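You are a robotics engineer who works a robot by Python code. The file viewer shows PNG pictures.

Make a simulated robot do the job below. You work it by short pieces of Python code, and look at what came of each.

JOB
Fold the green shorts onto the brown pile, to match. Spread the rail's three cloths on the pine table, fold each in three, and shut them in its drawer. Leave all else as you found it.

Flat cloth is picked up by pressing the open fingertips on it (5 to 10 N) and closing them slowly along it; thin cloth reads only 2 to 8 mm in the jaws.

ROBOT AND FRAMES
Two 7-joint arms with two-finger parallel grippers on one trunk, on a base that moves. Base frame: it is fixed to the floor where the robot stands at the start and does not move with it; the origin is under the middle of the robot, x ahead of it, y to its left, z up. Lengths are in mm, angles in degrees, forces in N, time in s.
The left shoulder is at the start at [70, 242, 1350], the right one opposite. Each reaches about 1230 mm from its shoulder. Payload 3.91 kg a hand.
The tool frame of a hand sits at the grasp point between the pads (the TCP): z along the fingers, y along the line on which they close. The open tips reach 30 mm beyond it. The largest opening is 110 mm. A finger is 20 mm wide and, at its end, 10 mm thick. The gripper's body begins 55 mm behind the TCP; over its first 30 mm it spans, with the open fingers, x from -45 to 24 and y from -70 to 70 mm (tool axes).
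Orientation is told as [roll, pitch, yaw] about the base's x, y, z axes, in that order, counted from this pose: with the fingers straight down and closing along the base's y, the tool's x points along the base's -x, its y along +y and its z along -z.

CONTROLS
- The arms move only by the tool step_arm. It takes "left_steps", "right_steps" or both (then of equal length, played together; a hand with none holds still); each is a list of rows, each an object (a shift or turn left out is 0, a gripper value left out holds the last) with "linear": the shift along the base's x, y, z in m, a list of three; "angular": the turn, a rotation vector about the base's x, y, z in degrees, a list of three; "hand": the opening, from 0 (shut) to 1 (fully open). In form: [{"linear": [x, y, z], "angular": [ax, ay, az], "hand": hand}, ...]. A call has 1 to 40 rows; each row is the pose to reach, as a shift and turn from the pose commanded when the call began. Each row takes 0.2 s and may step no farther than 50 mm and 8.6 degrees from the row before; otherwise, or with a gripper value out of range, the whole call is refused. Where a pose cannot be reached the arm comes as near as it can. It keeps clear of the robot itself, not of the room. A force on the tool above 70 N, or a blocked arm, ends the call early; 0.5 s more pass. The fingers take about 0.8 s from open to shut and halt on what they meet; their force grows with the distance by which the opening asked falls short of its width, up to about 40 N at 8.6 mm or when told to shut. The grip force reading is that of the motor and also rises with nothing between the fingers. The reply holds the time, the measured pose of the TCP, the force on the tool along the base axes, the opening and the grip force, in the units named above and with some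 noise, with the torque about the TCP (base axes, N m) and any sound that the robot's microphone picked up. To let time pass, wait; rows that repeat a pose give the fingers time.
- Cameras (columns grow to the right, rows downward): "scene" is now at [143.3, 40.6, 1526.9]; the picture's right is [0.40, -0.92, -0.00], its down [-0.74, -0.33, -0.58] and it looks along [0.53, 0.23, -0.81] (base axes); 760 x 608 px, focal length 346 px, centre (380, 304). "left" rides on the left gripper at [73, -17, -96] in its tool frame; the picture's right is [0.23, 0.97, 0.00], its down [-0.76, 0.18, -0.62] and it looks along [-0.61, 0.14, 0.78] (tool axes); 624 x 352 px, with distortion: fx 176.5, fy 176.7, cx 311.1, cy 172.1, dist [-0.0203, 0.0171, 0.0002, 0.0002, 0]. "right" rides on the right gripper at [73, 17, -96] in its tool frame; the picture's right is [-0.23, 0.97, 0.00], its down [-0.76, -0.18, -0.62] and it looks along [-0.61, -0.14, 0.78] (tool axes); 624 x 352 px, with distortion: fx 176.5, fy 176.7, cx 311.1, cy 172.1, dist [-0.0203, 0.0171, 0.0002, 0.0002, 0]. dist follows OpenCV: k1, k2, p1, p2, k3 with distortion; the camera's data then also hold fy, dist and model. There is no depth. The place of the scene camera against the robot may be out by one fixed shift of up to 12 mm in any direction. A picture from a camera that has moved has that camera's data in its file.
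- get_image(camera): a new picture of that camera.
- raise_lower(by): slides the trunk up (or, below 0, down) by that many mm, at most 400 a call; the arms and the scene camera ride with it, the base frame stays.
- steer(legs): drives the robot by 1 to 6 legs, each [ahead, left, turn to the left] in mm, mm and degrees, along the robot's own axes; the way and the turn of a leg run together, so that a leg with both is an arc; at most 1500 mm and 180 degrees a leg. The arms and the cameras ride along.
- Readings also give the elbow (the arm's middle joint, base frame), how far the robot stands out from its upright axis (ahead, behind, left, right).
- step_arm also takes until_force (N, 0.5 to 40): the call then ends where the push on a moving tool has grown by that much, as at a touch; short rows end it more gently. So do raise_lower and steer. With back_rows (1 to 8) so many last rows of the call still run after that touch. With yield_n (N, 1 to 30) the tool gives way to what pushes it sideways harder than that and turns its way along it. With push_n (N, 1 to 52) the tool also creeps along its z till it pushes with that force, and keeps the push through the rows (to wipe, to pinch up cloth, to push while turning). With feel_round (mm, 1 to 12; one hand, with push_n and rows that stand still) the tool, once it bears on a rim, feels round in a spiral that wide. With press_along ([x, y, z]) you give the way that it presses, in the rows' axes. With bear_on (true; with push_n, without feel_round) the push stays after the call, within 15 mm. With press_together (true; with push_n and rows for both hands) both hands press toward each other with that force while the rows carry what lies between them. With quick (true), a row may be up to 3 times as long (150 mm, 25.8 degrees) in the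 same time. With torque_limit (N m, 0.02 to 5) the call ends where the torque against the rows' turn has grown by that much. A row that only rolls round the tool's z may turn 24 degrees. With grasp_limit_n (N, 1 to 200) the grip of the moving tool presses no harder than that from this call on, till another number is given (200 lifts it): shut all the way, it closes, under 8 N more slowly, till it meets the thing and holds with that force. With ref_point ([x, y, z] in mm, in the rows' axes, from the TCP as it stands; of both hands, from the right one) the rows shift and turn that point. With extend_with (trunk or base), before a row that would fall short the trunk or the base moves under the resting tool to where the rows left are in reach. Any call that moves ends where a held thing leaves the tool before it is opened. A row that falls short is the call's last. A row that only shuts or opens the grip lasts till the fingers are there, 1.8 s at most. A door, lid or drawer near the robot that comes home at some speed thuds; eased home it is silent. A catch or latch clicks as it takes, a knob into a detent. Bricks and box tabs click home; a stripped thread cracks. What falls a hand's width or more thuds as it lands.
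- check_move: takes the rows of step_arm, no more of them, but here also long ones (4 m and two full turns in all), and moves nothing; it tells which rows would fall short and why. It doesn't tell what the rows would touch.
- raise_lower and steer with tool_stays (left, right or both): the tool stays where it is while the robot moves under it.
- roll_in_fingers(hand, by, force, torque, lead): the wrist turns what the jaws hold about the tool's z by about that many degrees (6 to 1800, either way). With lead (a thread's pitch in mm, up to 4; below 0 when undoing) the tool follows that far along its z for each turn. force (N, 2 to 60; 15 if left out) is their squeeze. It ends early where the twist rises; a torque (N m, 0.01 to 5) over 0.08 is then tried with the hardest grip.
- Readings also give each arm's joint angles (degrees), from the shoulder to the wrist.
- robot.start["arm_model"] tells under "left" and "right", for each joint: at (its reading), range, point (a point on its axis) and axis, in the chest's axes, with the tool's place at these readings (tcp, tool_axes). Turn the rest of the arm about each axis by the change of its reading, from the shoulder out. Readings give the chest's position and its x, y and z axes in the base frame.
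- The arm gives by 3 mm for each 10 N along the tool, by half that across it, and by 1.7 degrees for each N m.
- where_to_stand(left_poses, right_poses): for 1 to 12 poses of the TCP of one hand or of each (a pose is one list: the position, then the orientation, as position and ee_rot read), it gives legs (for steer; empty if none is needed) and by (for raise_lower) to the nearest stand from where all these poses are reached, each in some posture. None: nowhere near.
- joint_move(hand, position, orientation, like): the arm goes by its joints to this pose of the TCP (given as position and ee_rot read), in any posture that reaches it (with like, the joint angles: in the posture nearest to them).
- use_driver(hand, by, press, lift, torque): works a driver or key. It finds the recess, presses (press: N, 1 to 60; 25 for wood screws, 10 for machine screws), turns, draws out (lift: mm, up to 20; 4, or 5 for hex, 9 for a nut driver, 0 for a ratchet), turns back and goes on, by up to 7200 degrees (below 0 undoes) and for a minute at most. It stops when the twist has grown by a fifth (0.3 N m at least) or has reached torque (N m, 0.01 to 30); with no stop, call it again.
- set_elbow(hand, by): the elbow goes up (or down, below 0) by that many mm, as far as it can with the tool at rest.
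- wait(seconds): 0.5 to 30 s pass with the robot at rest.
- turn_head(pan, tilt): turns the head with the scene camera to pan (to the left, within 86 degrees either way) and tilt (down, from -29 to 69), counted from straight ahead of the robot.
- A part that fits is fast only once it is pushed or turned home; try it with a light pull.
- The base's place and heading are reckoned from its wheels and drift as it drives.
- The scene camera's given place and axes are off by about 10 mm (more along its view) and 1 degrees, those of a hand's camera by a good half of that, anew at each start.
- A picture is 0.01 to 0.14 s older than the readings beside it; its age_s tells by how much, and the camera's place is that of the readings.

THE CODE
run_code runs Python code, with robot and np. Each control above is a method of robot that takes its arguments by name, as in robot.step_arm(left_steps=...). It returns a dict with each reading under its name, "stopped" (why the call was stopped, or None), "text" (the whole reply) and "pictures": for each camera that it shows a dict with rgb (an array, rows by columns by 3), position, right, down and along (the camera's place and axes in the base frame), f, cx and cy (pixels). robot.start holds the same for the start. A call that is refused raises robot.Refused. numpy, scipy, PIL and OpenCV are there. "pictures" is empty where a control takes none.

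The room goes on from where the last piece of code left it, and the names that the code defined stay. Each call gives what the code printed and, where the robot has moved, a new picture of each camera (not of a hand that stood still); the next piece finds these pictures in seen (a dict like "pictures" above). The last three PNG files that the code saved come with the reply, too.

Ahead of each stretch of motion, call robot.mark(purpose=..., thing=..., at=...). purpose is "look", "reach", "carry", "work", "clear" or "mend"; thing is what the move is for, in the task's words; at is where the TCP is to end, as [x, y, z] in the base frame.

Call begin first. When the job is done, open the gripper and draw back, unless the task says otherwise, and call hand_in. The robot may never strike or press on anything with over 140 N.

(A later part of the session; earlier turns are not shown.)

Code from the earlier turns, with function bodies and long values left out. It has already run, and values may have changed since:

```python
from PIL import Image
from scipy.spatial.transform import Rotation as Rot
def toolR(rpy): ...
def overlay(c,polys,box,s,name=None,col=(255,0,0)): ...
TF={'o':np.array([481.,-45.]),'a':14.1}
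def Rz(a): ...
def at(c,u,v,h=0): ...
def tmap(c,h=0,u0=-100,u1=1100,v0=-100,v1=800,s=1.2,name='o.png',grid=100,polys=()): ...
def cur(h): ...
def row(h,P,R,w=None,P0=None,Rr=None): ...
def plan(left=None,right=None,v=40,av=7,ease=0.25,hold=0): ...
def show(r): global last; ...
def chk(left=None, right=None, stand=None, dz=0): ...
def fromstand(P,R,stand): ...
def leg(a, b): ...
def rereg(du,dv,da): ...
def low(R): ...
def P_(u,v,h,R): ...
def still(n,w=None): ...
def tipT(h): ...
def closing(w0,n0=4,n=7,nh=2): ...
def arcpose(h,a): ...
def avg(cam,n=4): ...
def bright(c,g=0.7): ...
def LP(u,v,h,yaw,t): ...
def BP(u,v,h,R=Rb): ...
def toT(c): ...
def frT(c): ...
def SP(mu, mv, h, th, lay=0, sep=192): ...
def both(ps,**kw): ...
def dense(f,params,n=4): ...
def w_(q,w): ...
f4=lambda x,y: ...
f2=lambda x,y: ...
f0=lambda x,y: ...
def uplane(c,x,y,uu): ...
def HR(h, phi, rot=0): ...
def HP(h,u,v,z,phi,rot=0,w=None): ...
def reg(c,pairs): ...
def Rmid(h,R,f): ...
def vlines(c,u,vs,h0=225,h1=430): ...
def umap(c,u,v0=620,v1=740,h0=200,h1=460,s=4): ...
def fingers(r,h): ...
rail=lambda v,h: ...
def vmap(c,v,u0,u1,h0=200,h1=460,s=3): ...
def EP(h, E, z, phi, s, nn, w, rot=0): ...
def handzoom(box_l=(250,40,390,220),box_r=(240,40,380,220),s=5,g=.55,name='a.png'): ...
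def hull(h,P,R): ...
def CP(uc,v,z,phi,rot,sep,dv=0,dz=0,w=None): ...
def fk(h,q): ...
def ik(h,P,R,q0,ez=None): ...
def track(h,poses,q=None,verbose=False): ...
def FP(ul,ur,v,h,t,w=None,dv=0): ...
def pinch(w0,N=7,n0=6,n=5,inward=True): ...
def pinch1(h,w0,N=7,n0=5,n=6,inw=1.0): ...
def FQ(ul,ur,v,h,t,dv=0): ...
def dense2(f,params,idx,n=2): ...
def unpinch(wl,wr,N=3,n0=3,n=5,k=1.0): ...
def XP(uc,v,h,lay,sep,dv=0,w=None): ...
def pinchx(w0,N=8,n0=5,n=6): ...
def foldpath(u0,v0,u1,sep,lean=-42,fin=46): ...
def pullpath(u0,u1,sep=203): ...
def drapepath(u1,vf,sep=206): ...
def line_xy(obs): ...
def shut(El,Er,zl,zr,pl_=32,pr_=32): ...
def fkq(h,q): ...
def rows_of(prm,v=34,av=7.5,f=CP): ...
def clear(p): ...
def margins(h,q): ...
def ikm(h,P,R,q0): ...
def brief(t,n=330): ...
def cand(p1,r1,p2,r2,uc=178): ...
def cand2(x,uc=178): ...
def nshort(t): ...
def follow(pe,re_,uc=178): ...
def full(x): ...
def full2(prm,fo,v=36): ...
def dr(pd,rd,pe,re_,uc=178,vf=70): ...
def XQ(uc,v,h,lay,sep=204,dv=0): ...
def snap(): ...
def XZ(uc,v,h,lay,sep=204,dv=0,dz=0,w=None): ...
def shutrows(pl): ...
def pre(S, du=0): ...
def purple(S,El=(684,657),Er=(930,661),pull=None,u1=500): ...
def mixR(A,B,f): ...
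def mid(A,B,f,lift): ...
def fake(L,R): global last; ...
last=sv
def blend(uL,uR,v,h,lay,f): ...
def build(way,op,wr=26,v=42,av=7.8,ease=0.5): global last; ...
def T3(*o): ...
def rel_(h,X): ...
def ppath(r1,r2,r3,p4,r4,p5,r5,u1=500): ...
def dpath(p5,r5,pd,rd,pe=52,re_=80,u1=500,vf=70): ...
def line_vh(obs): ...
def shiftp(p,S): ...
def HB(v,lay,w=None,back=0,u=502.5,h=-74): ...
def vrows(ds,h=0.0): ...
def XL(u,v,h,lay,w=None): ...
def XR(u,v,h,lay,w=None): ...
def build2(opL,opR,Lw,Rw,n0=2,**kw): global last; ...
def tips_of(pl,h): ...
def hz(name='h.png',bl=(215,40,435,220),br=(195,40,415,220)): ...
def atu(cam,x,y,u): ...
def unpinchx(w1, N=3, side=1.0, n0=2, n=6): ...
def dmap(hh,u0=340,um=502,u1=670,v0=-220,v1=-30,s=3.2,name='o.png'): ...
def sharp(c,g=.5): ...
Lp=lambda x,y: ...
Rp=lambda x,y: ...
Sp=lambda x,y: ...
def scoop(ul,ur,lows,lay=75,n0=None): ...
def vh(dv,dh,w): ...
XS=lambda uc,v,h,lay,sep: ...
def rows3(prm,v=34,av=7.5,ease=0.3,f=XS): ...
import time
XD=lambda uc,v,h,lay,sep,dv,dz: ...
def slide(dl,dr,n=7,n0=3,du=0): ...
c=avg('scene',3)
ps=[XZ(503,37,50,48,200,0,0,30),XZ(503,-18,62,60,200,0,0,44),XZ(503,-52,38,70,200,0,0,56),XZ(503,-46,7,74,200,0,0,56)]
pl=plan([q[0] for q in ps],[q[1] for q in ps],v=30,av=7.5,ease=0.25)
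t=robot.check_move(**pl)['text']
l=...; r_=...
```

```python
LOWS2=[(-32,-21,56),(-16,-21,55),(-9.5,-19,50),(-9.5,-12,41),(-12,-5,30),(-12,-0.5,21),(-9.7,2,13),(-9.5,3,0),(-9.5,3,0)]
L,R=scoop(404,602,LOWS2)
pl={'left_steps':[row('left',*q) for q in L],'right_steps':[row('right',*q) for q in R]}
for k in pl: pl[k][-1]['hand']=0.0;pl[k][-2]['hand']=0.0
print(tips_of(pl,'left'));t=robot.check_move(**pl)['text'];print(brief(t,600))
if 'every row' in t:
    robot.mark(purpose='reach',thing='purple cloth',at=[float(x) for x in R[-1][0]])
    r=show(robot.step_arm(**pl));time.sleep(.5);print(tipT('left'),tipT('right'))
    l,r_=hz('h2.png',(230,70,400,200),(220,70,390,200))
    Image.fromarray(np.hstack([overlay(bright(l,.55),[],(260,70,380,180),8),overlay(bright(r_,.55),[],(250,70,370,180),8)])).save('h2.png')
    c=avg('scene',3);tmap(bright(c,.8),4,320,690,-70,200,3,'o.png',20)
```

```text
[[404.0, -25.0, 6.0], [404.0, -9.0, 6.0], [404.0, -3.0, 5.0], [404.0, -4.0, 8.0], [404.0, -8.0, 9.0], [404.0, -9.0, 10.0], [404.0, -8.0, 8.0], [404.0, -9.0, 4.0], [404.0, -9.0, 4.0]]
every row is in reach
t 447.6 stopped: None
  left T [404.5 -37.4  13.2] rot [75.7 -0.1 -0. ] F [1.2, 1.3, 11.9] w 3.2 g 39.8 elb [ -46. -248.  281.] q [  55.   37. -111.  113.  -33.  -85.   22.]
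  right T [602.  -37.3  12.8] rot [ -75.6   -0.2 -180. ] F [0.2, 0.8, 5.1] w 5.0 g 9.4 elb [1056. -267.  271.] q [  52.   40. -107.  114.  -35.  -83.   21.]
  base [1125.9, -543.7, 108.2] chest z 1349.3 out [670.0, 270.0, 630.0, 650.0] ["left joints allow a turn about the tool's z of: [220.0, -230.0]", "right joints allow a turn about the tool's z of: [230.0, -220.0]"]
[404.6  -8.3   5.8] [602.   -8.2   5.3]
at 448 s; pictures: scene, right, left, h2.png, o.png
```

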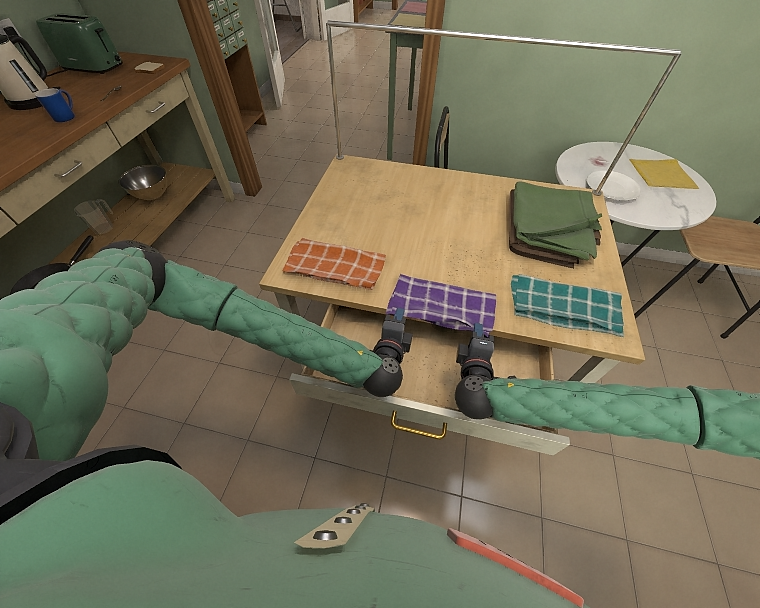

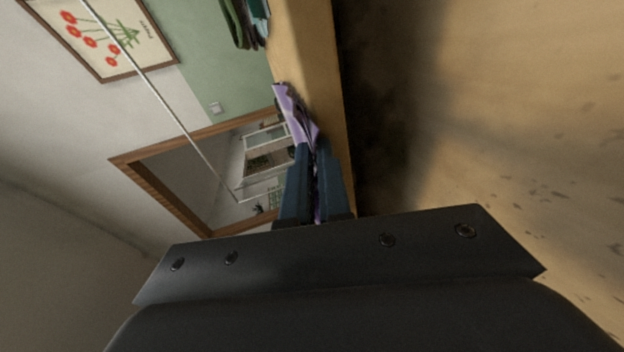

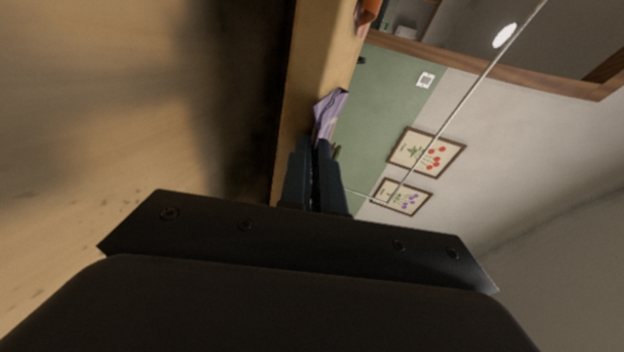

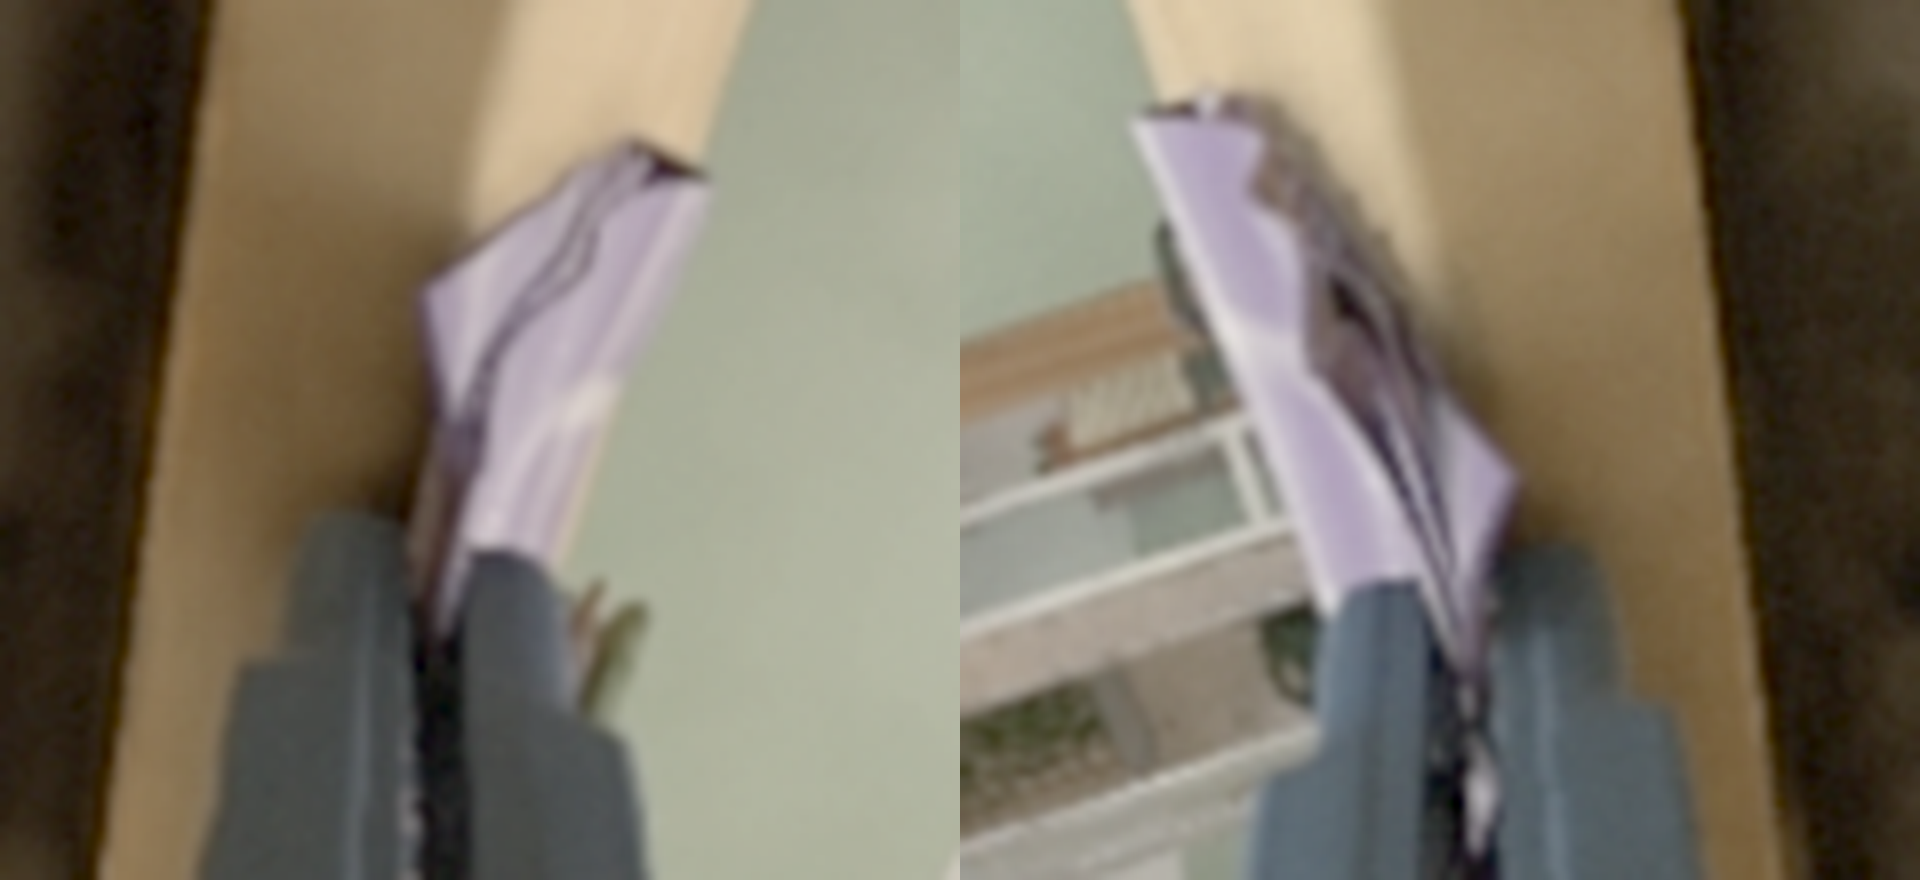

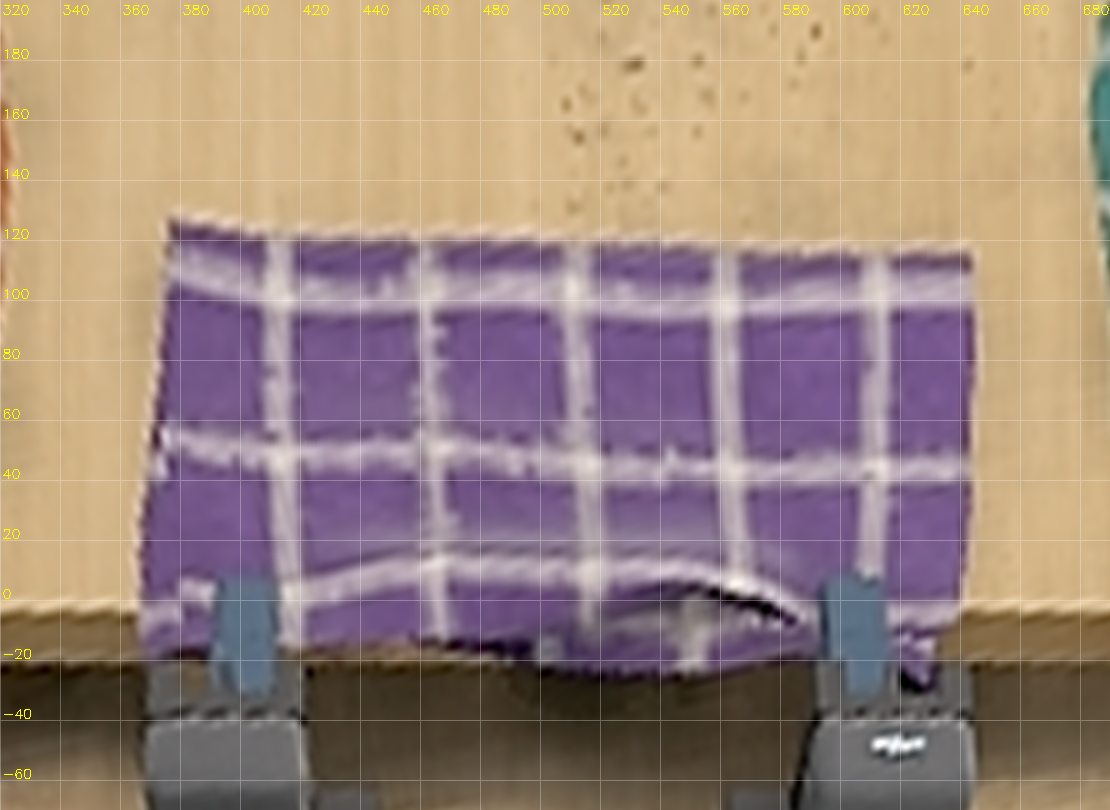

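```python
prm=[(503.2,-8.3,5.5,75.5,197.5),(503.2,-11,24,73,197.5),(505,-6,80,62,197.5),(520,-4,142,48,197.5),(580,-28,152,38,197.5),(632,-44,118,32,197.5)]
pl,ps=rows3(prm,v=26,av=6);shutrows(pl)
print(len(pl['left_steps']),tips_of(pl,'left'));t=robot.check_move(**pl)['text'];print(brief(t,600))
# the way down into the drawer, checked beforehand
for q in [(638,-42,25,24),(638,-100,-45,14),(638,-162,-90,8),(638,-182,-88,5)]:
    a=XP(*q,197.5);print(q,brief(chk([a[0]],[a[1]]),200))
```

```text
13 [[404.0, -11.0, 20.0], [405.0, -11.0, 35.0], [405.0, -9.0, 53.0], [406.0, -7.0, 73.0], [408.0, -5.0, 96.0], [412.0, -4.0, 121.0], [423.0, -4.0, 143.0], [448.0, -14.0, 149.0], [472.0, -24.0, 152.0], [493.0, -32.0, 149.0], [510.0, -37.0, 141.0], [523.0, -41.0, 130.0], [533.0, -44.0, 118.0]]
every row is in reach
(638, -42, 25, 24) every row is in reach
(638, -100, -45, 14) every row is in reach
(638, -162, -90, 8) every row is in reach
(638, -182, -88, 5) every row is in reach
at 448 s; pictures: scene
```

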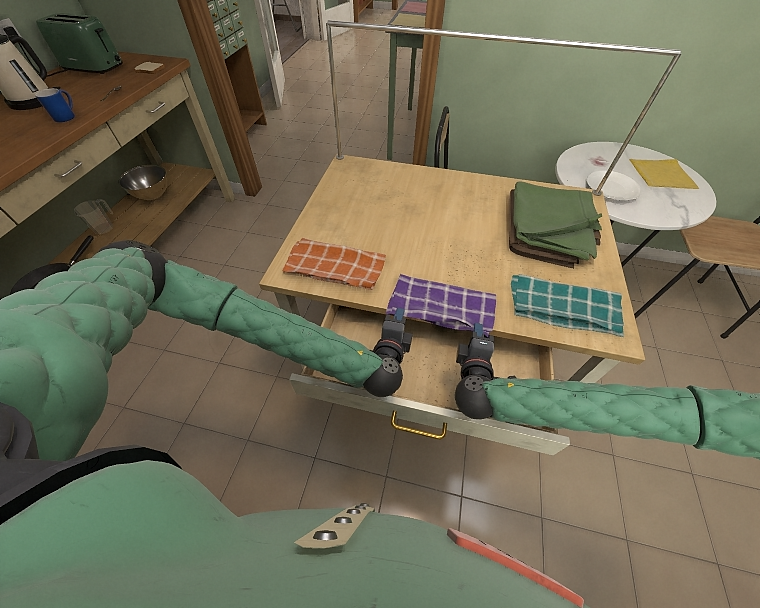

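```python
prm=[(503.2,-8.3,5.5,75.5,197.5),(503.2,-11,24,73,197.5),(505,-6,80,62,197.5),(516,-4,146,46,197.5)]
pl,ps=rows3(prm,v=24,av=6);shutrows(pl)
t=robot.check_move(**pl)['text'];print(brief(t,600))
if 'every row' in t:
    robot.mark(purpose='carry',thing='purple cloth',at=[float(x) for x in ps[-1][1][0]])
    r=show(robot.step_arm(**pl));time.sleep(1.5)
    l,r_=hz('h2.png',(150,20,390,210),(240,20,480,210))
    c=avg('scene',3);Image.fromarray(vmap(bright(c,.7),5,340,700,-20,190,3.5)).save('v.png')
```

```text
every row is in reach
t 449.6 stopped: None
  left T [416.9 -25.7 165.6] rot [45.5 -0.1 -0. ] F [1.4, 0.6, 2.5] w 3.2 g 39.9 elb [ -75. -210.  390.] q [ 69.  41. -99. 127.  16. -84.   5.]
  right T [615.6 -26.7 165.5] rot [ -45.2   -0.1 -179.8] F [-0.3, -0.2, -1.2] w 4.3 g 6.0 elb [1104. -239.  389.] q [ 66.  46. -97. 129.  16. -82.   3.]
  base [1125.9, -543.8, 108.2] chest z 1349.6 out [680.0, 270.0, 650.0, 690.0] ["left joints allow a turn about the tool's z of: [220.0, -250.0]", "right joints allow a turn about the tool's z of: [250.0, -210.0]"]
at 452 s; pictures: scene, right, left, h2.png, v.png
```

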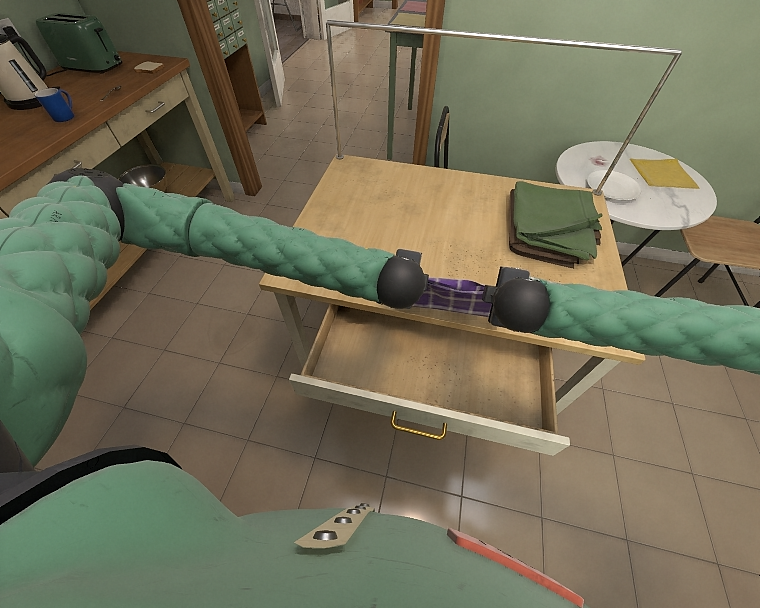

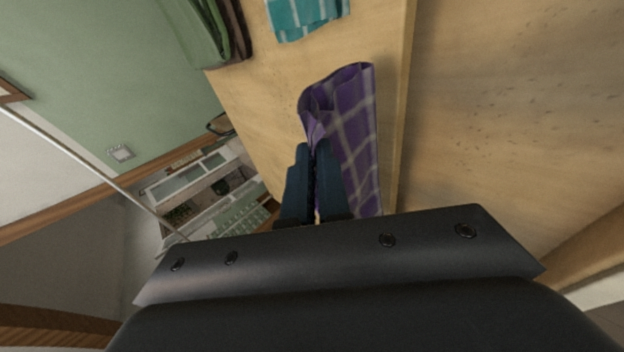

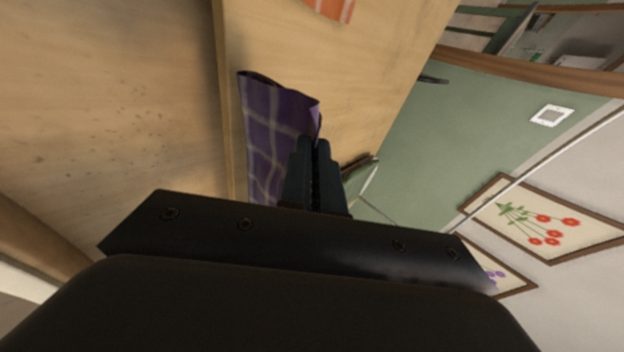

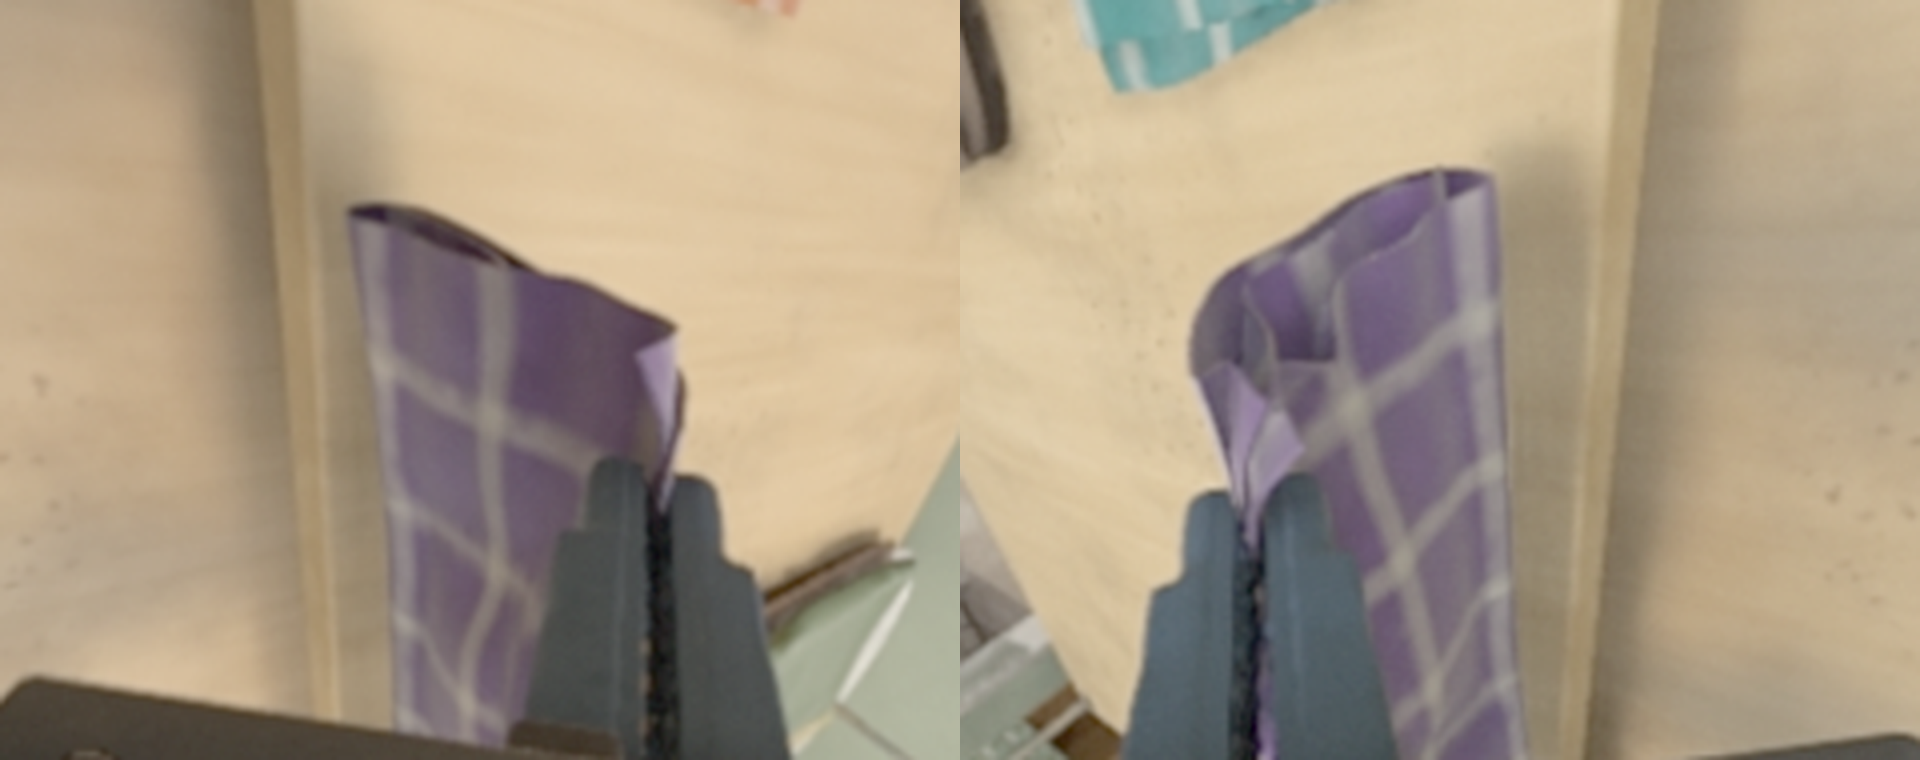

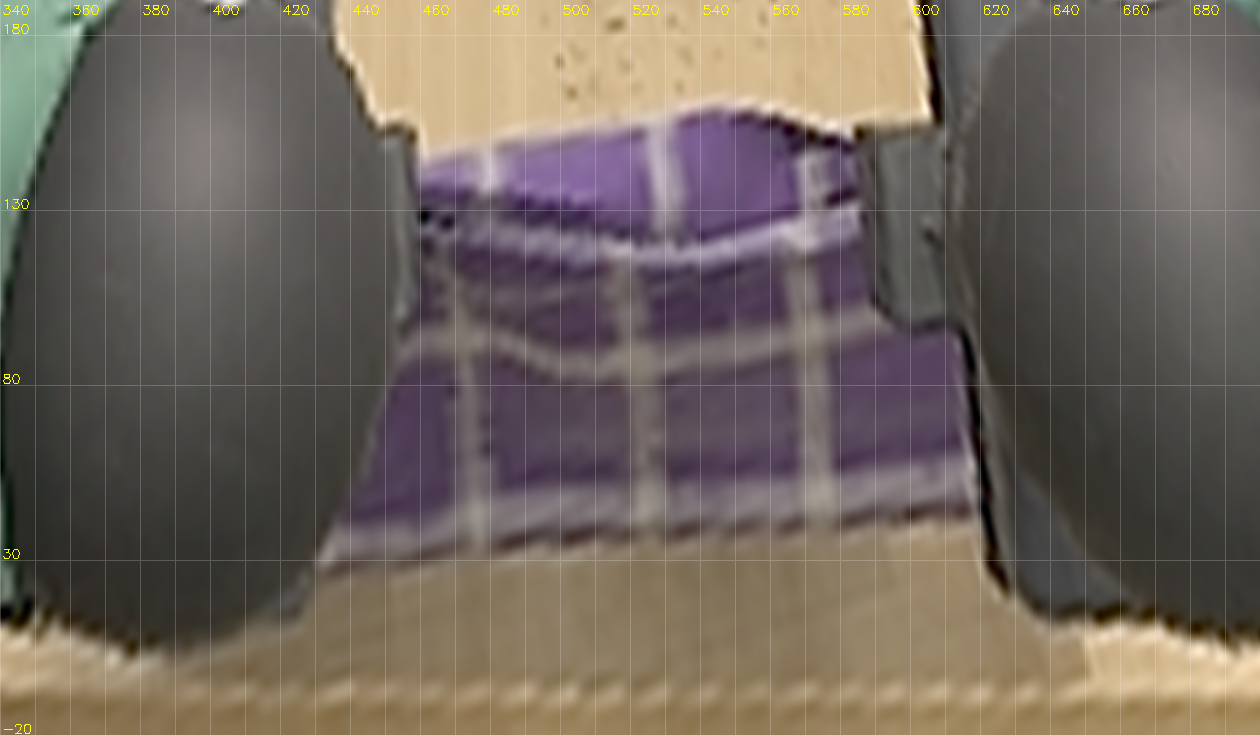

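```python
prm=[(516,-4,146,46,198,0,0),(575,-24,140,40,198,0,2),(628,-33,85,32,198,0,5),(636,-36,20,26,197.5,0,7),(636,-58,-10,21,197.5,-2,6),(636,-102,-56,14,197.5,-5,3),(636,-145,-94,8,197.5,-7,0)]
pl,ps=rows3(prm,v=22,av=6,f=XD);shutrows(pl)
print(len(pl['left_steps']),tips_of(pl,'left'),tips_of(pl,'right'));t=robot.check_move(**pl)['text'];print(brief(t,600))
if 'every row' in t:
    robot.mark(purpose='carry',thing='purple cloth',at=[float(x) for x in ps[-1][1][0]])
    r=show(robot.step_arm(**pl));time.sleep(1)
    l,r_=hz('h2.png',(190,20,450,220),(170,20,430,220))
    dmap(-100,u0=470,um=636,u1=810,v0=-220,v1=0,s=4,name='d.png')
```

```text
20 [[429.0, -9.0, 145.0], [442.0, -14.0, 145.0], [456.0, -18.0, 145.0], [471.0, -23.0, 143.0], [487.0, -26.0, 138.0], [503.0, -29.0, 127.0], [517.0, -31.0, 113.0], [528.0, -33.0, 94.0], [533.0, -34.0, 73.0], [536.0, -35.0, 50.0], [537.0, -36.0, 27.0], [537.0, -50.0, 6.0], [537.0, -66.0, -11.0], [537.0, -81.0, -27.0], [537.0, -95.0, -41.0], [537.0, -108.0, -54.0], [537.0, -120.0, -66.0], [537.0, -131.0, -76.0], [537.0, -142.0, -85.0], [537.0, -152.0, -94.0]] [[627.0, -9.0, 144.0], [640.0, -14.0, 144.0], [654.0, -18.0, 143.0], [669.0, -23.0, 139.0], [685.0, -26.0, 133.0], [701.0, -29.0, 121.0], [715.0, -31.0, 105.0], [726.0, -33.0, 84.0], [731.0, -34.0, 61.0], [733.0, -35.0, 37.0], [735.0, -36.0, 13.0], [735.0, -47.0, -7.0], [735.0, -61.0, -22.0], [735.0, -74.0, -36.0], [735.0, -86.0, -49.0], [735.0, -98.0, -60.0], [735.0, -109.0, -70.0], [735.0, -119.0, -79.0], [735.0, -129.0, -87.0], [735.0, -138.0, -94.0]]
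every row is in reach
t 456.4 stopped: None
  left T [ 538.  -156.5  -63.1] rot [ 8.3  0.  -0. ] F [0.1, 1.1, 6.3] w 3.6 g 39.8 elb [  51. -208.  250.] q [  54.   26. -100.  110.   40.  -79.    3.]
  right T [ 734.5 -141.5  -64.3] rot [  -8.2    0.2 -180.2] F [-0.1, -0.4, -0.1] w 4.3 g 6.4 elb [1154. -315.  358.] q [  57.   54. -105.  118.   41.  -64.  -10.]
  base [1125.9, -543.7, 108.2] chest z 1349.9 out [580.0, 270.0, 520.0, 750.0] ["left joints allow a turn about the tool's z of: [210.0, -230.0]", "right joints allow a turn about the tool's z of: [270.0, -180.0]"]
at 456 s; pictures: scene, right, left, d.png
```

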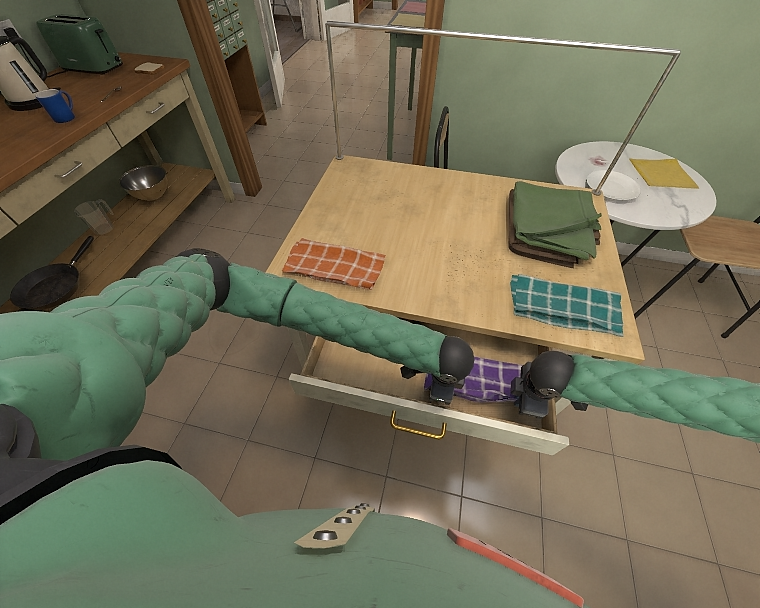

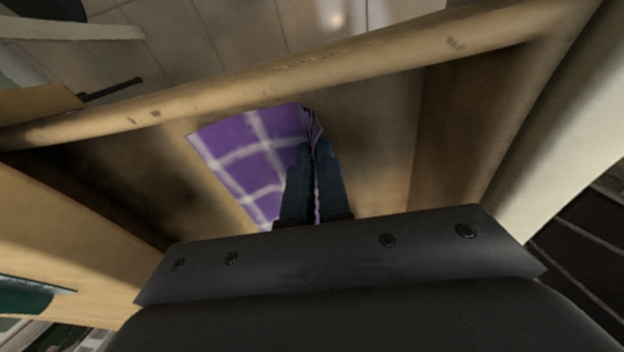

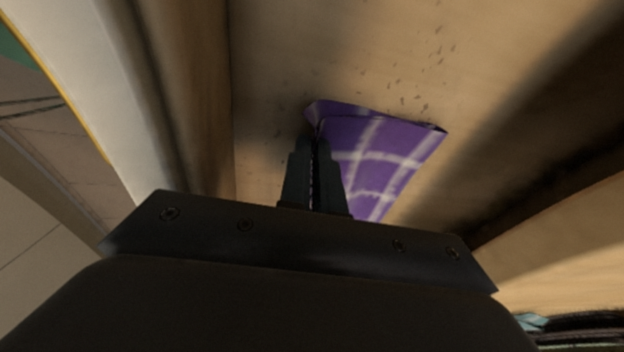

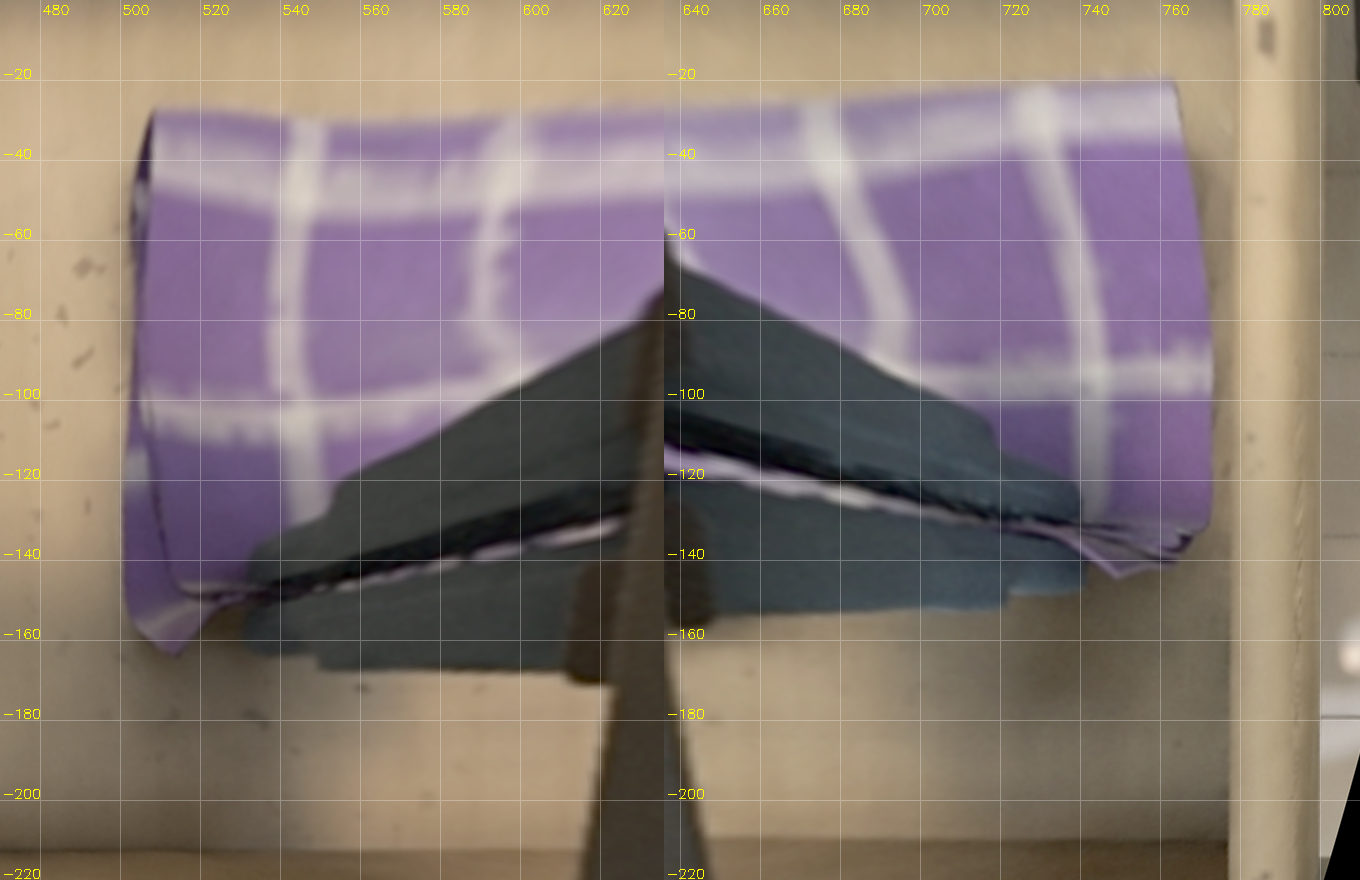

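```python
ps=[XZ(636,-154,-91,4,197.5,-7,0,22),XZ(636,-163,-90,0,197.5,-5,0,25),XZ(636,-164,-55,0,197.5,-4,0,25),XZ(610,-150,15,6,198,0,0,25)]
pl={'left_steps':[row('left',*q[0]) for q in [ps[0],ps[0],ps[1]]],'right_steps':[row('right',*q[1]) for q in [ps[0],ps[0],ps[1]]]}
def seq(first,way,**kw):
    """rows 'first' one by one, then a smooth path through 'way'"""
    global last
    out={'left_steps':[row('left',*q[0]) for q in first],'right_steps':[row('right',*q[1]) for q in first]}
    sv=last;f=dict(last)
    for h,q in zip(('left','right'),first[-1]):
        f[h+'_position']=list(q[0]);f[h+'_grip_width']=q[2];f[h+'_ee_rot']=list(Rot.from_matrix(q[1]@toolR([0,0,0]).T).as_euler('xyz',degrees=True))
    last=f
    try:
        assert np.allclose(cur('left')[1],first[-1][0][1],atol=1e-6)
        p0=plan([q[0] for q in way],[q[1] for q in way],**kw);ab={}
        for h in ('left','right'):
            P,R,_=cur(h);ab[h]=[(P+np.array(x['linear'])*1000,Rot.from_rotvec(np.radians(x['angular'])).as_matrix()@R,x['hand']*110 if 'hand' in x else None) for x in p0[h+'_steps']]
    finally: last=sv
    for h in ('left','right'): out[h+'_steps']+=[row(h,*q) for q in ab[h]]
    return out
pl=seq([ps[0],ps[0],ps[1]],ps[2:],v=28,av=7,ease=0.25)
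print(len(pl['left_steps']),tips_of(pl,'left'),tips_of(pl,'right'));t=robot.check_move(**pl)['text'];print(brief(t,600))
if 'every row' in t:
    robot.mark(purpose='clear',thing='purple cloth',at=[float(x) for x in ps[-1][1][0]])
    r=show(robot.step_arm(**pl));time.sleep(.5)
    l,r_=hz('h2.png',(190,20,450,220),(170,20,430,220))
    dmap(-100,u0=470,um=636,u1=810,v0=-220,v1=0,s=4,name='d.png')
```

```text
8 [[537.0, -161.0, -91.0], [537.0, -161.0, -91.0], [537.0, -168.0, -90.0], [537.0, -168.0, -72.0], [537.0, -168.0, -48.0], [531.0, -163.0, -23.0], [521.0, -156.0, -1.0], [511.0, -150.0, 15.0]] [[735.0, -147.0, -91.0], [735.0, -147.0, -91.0], [735.0, -158.0, -90.0], [735.0, -159.0, -72.0], [734.0, -160.0, -48.0], [729.0, -158.0, -23.0], [719.0, -154.0, -1.0], [709.0, -150.0, 15.0]]
every row is in reach
t 458.4 stopped: None
  left T [ 510.7 -153.1   43.3] rot [ 5.6 -0.1 -0. ] F [0.0, -0.2, 0.0] w 24.5 g 0.2 elb [  13. -192.  302.] q [ 59.  30. -96. 120.  50. -85.   3.]
  right T [ 708.3 -152.6   45.6] rot [  -6.     0.  -179.8] F [0.0, -0.4, -1.1] w 25.2 g 0.0 elb [1165. -306.  399.] q [  64.   56. -102.  127.   50.  -72.  -10.]
  base [1125.9, -543.7, 108.2] chest z 1349.3 out [590.0, 270.0, 560.0, 760.0] ["left joints allow a turn about the tool's z of: [200.0, -230.0]", "right joints allow a turn about the tool's z of: [260.0, -180.0]"]
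at 458 s; pictures: scene, right, left, d.png
```

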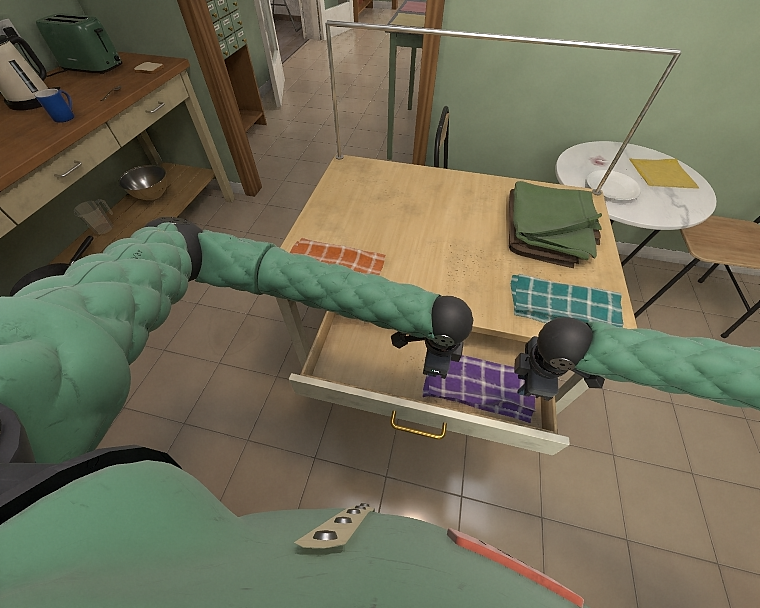

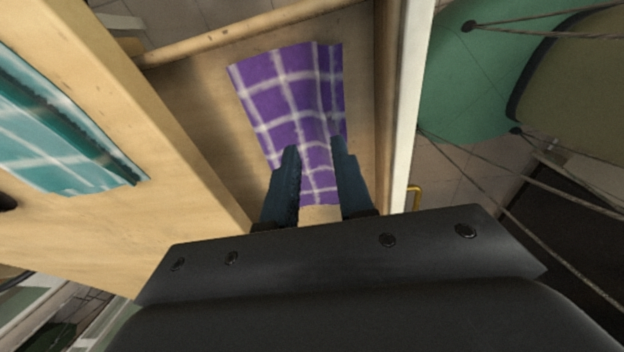

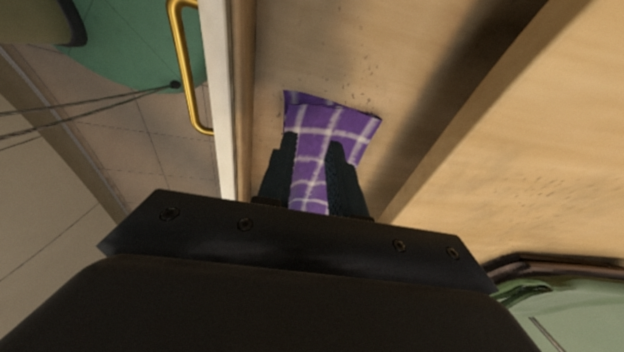

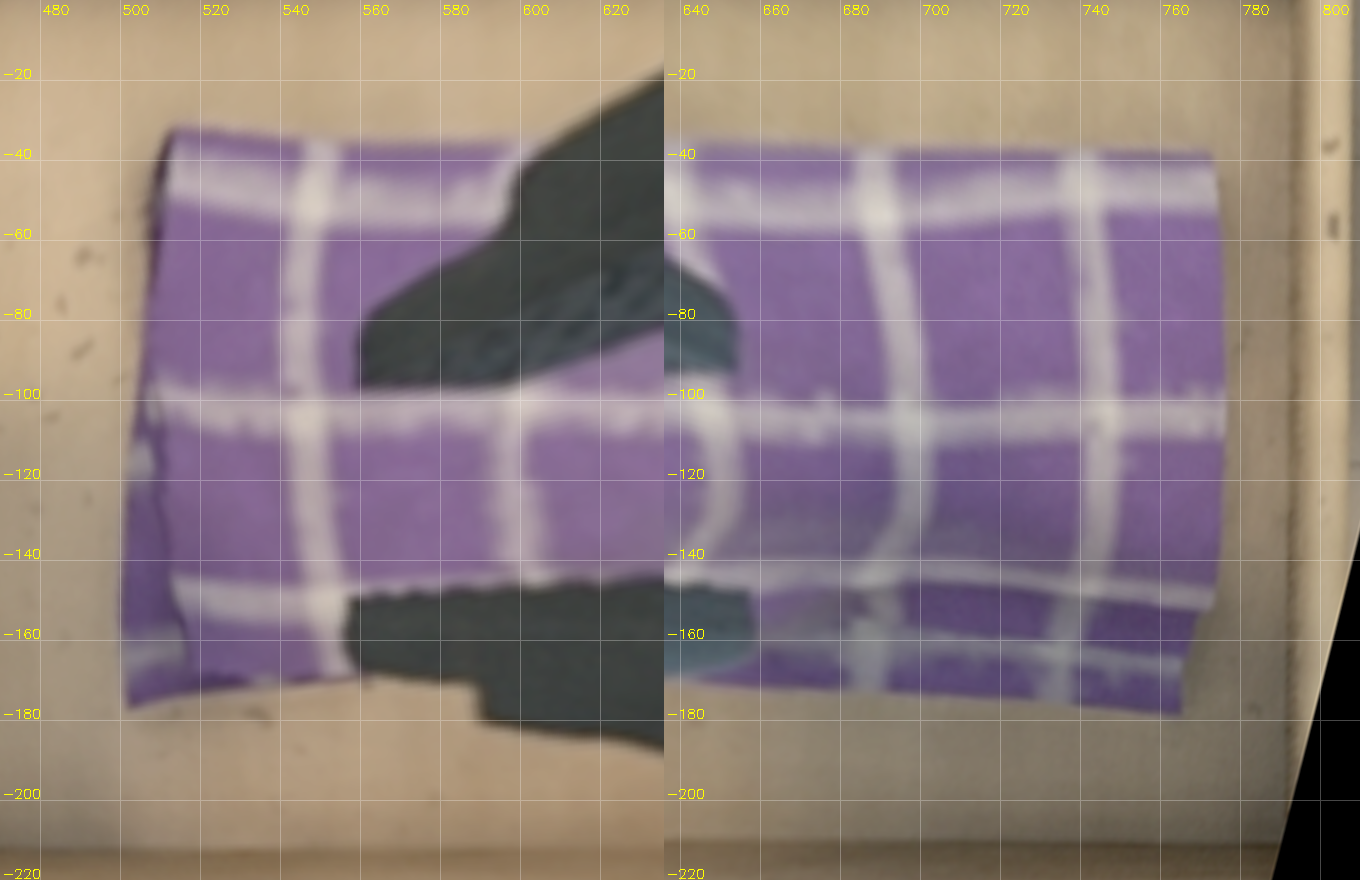

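```python
for uc in (184,230,280):
    for q in [(115,62,42),(40,21,42),(-46,7,74),(-9,4,75),(-4,146,46)]:
        a=XP(uc,*q,204);print(uc,q,brief(chk([a[0]],[a[1]]),260))
for q in [(358,-36,20,26),(358,-145,-94,8),(358,-164,-90,0)]:
    a=XP(*q,204);print(q,brief(chk([a[0]],[a[1]]),200))
c=avg('scene',4);tmap(bright(c,.8),4,0,380,-30,240,3,'o.png',20)
```

```text
184 (115, 62, 42) every row is in reach
184 (40, 21, 42) every row is in reach
184 (-46, 7, 74) every row is in reach
184 (-9, 4, 75) every row is in reach
184 (-4, 146, 46) every row is in reach
230 (115, 62, 42) every row is in reach
230 (40, 21, 42) every row is in reach
230 (-46, 7, 74) every row is in reach
230 (-9, 4, 75) every row is in reach
230 (-4, 146, 46) every row is in reach
280 (115, 62, 42) every row is in reach
280 (40, 21, 42) every row is in reach
280 (-46, 7, 74) every row is in reach
280 (-9, 4, 75) every row is in reach
280 (-4, 146, 46) every row is in reach
(358, -36, 20, 26) every row is in reach
(358, -145, -94, 8) every row is in reach
(358, -164, -90, 0) every row is in reach
at 458 s; pictures: scene, o.png
```

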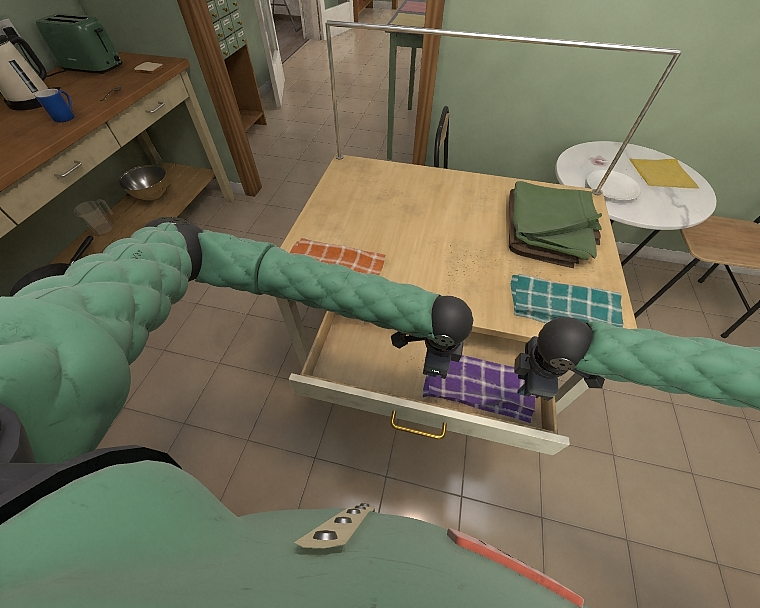

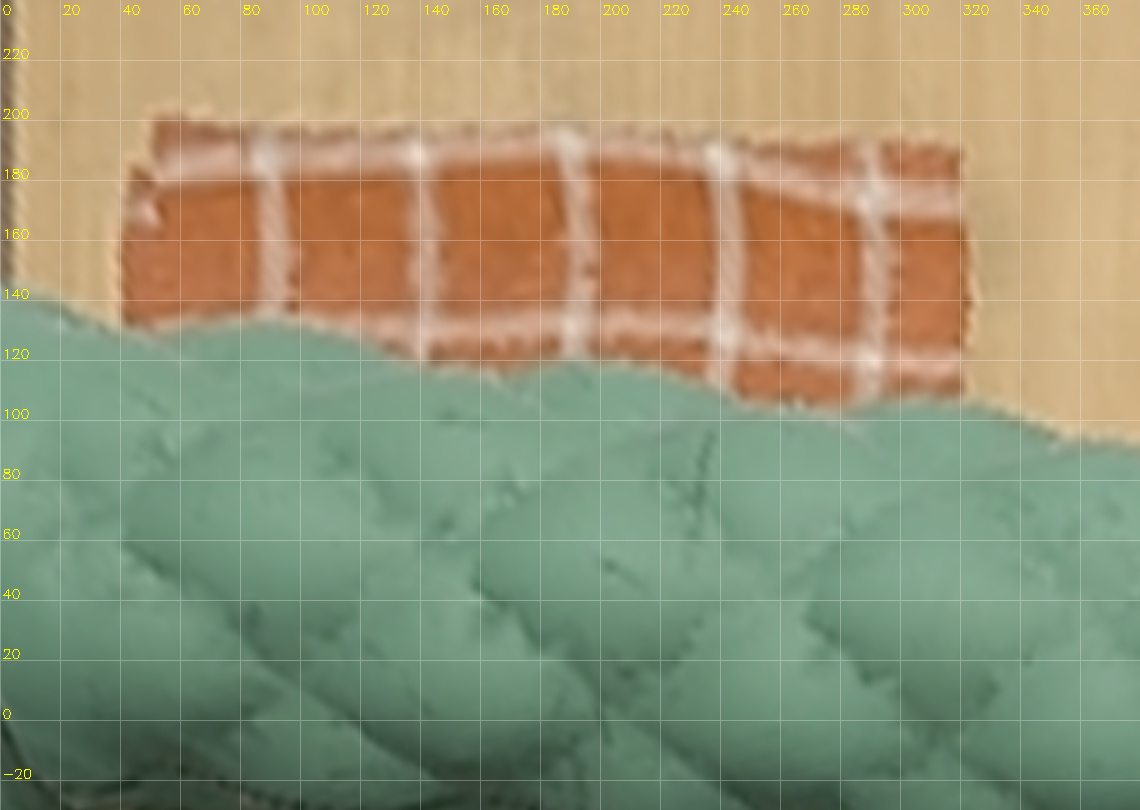

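```python
for p in [(189,59),(100,140),(0,216)]: print(p,at(c,*p,100).round(),at(c,*p,0).round())
ps=[XP(560,-120,70,12,200,0,24),XP(380,0,105,28,202,0,23),XP(230,90,85,40,204,0,23),XP(184,112,60,42,204,0,23)]
pl=plan([q[0] for q in ps],[q[1] for q in ps],v=38,av=7.5,ease=0.3)
print(len(pl['left_steps']),tips_of(pl,'left'));t=robot.check_move(**pl)['text'];print(brief(t,600))
```

```text
(189, 59) [-894. 1180.  100.] [-1109.  1449.     0.]
(100, 140) [-769.  411.  100.] [-964.  559.    0.]
(0, 216) [-746.  -15.  100.] [-937.   67.    0.]
16 [[497.0, -142.0, 34.0], [482.0, -133.0, 53.0], [463.0, -122.0, 69.0], [441.0, -108.0, 77.0], [413.0, -90.0, 85.0], [380.0, -68.0, 93.0], [344.0, -43.0, 99.0], [307.0, -18.0, 104.0], [270.0, 6.0, 105.0], [234.0, 28.0, 103.0], [201.0, 49.0, 100.0], [170.0, 67.0, 94.0], [144.0, 82.0, 89.0], [121.0, 94.0, 83.0], [101.0, 103.0, 72.0], [82.0, 112.0, 60.0]]
every row is in reach
at 458 s; pictures: scene
```

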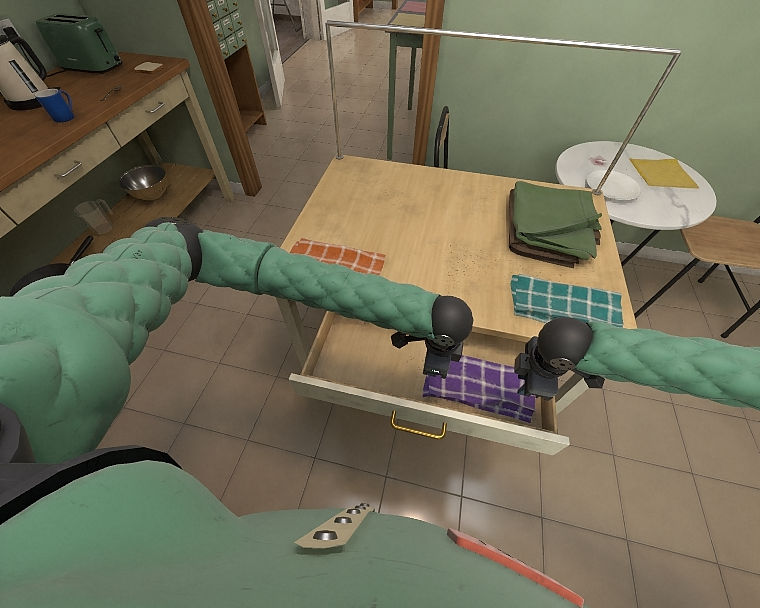

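```python
robot.mark(purpose='reach',thing='orange cloth',at=[float(x) for x in ps[-1][1][0]])
r=show(robot.step_arm(**pl));time.sleep(.5)
dmap(5,u0=20,um=184,u1=350,v0=-10,v1=230,s=4,name='d.png')
l,r_=hz('h2.png',(180,40,420,230),(200,40,440,230))
```

```text
t 463.0 stopped: None
  left T [81.4 92.6 82.6] rot [42.   0.  -0.1] F [0.9, 0.3, 2.5] w 24.5 g 0.2 elb [-223. -380.  437.] q [ 64.  66. -94. 108.  25. -45. -17.]
  right T [286.1  91.8  81.6] rot [ -41.9   -0.1 -180.2] F [0.0, -0.1, -0.8] w 22.3 g 0.0 elb [ 774. -106.  343.] q [ 68.   8. -99.  90.  24. -79.   6.]
  base [1125.9, -543.7, 108.2] chest z 1349.1 out [810.0, 270.0, 810.0, 350.0] ["left joints allow a turn about the tool's z of: [190.0, -290.0]", "right joints allow a turn about the tool's z of: [200.0, -210.0]"]
at 463 s; pictures: scene, right, left, d.png, h2.png
```

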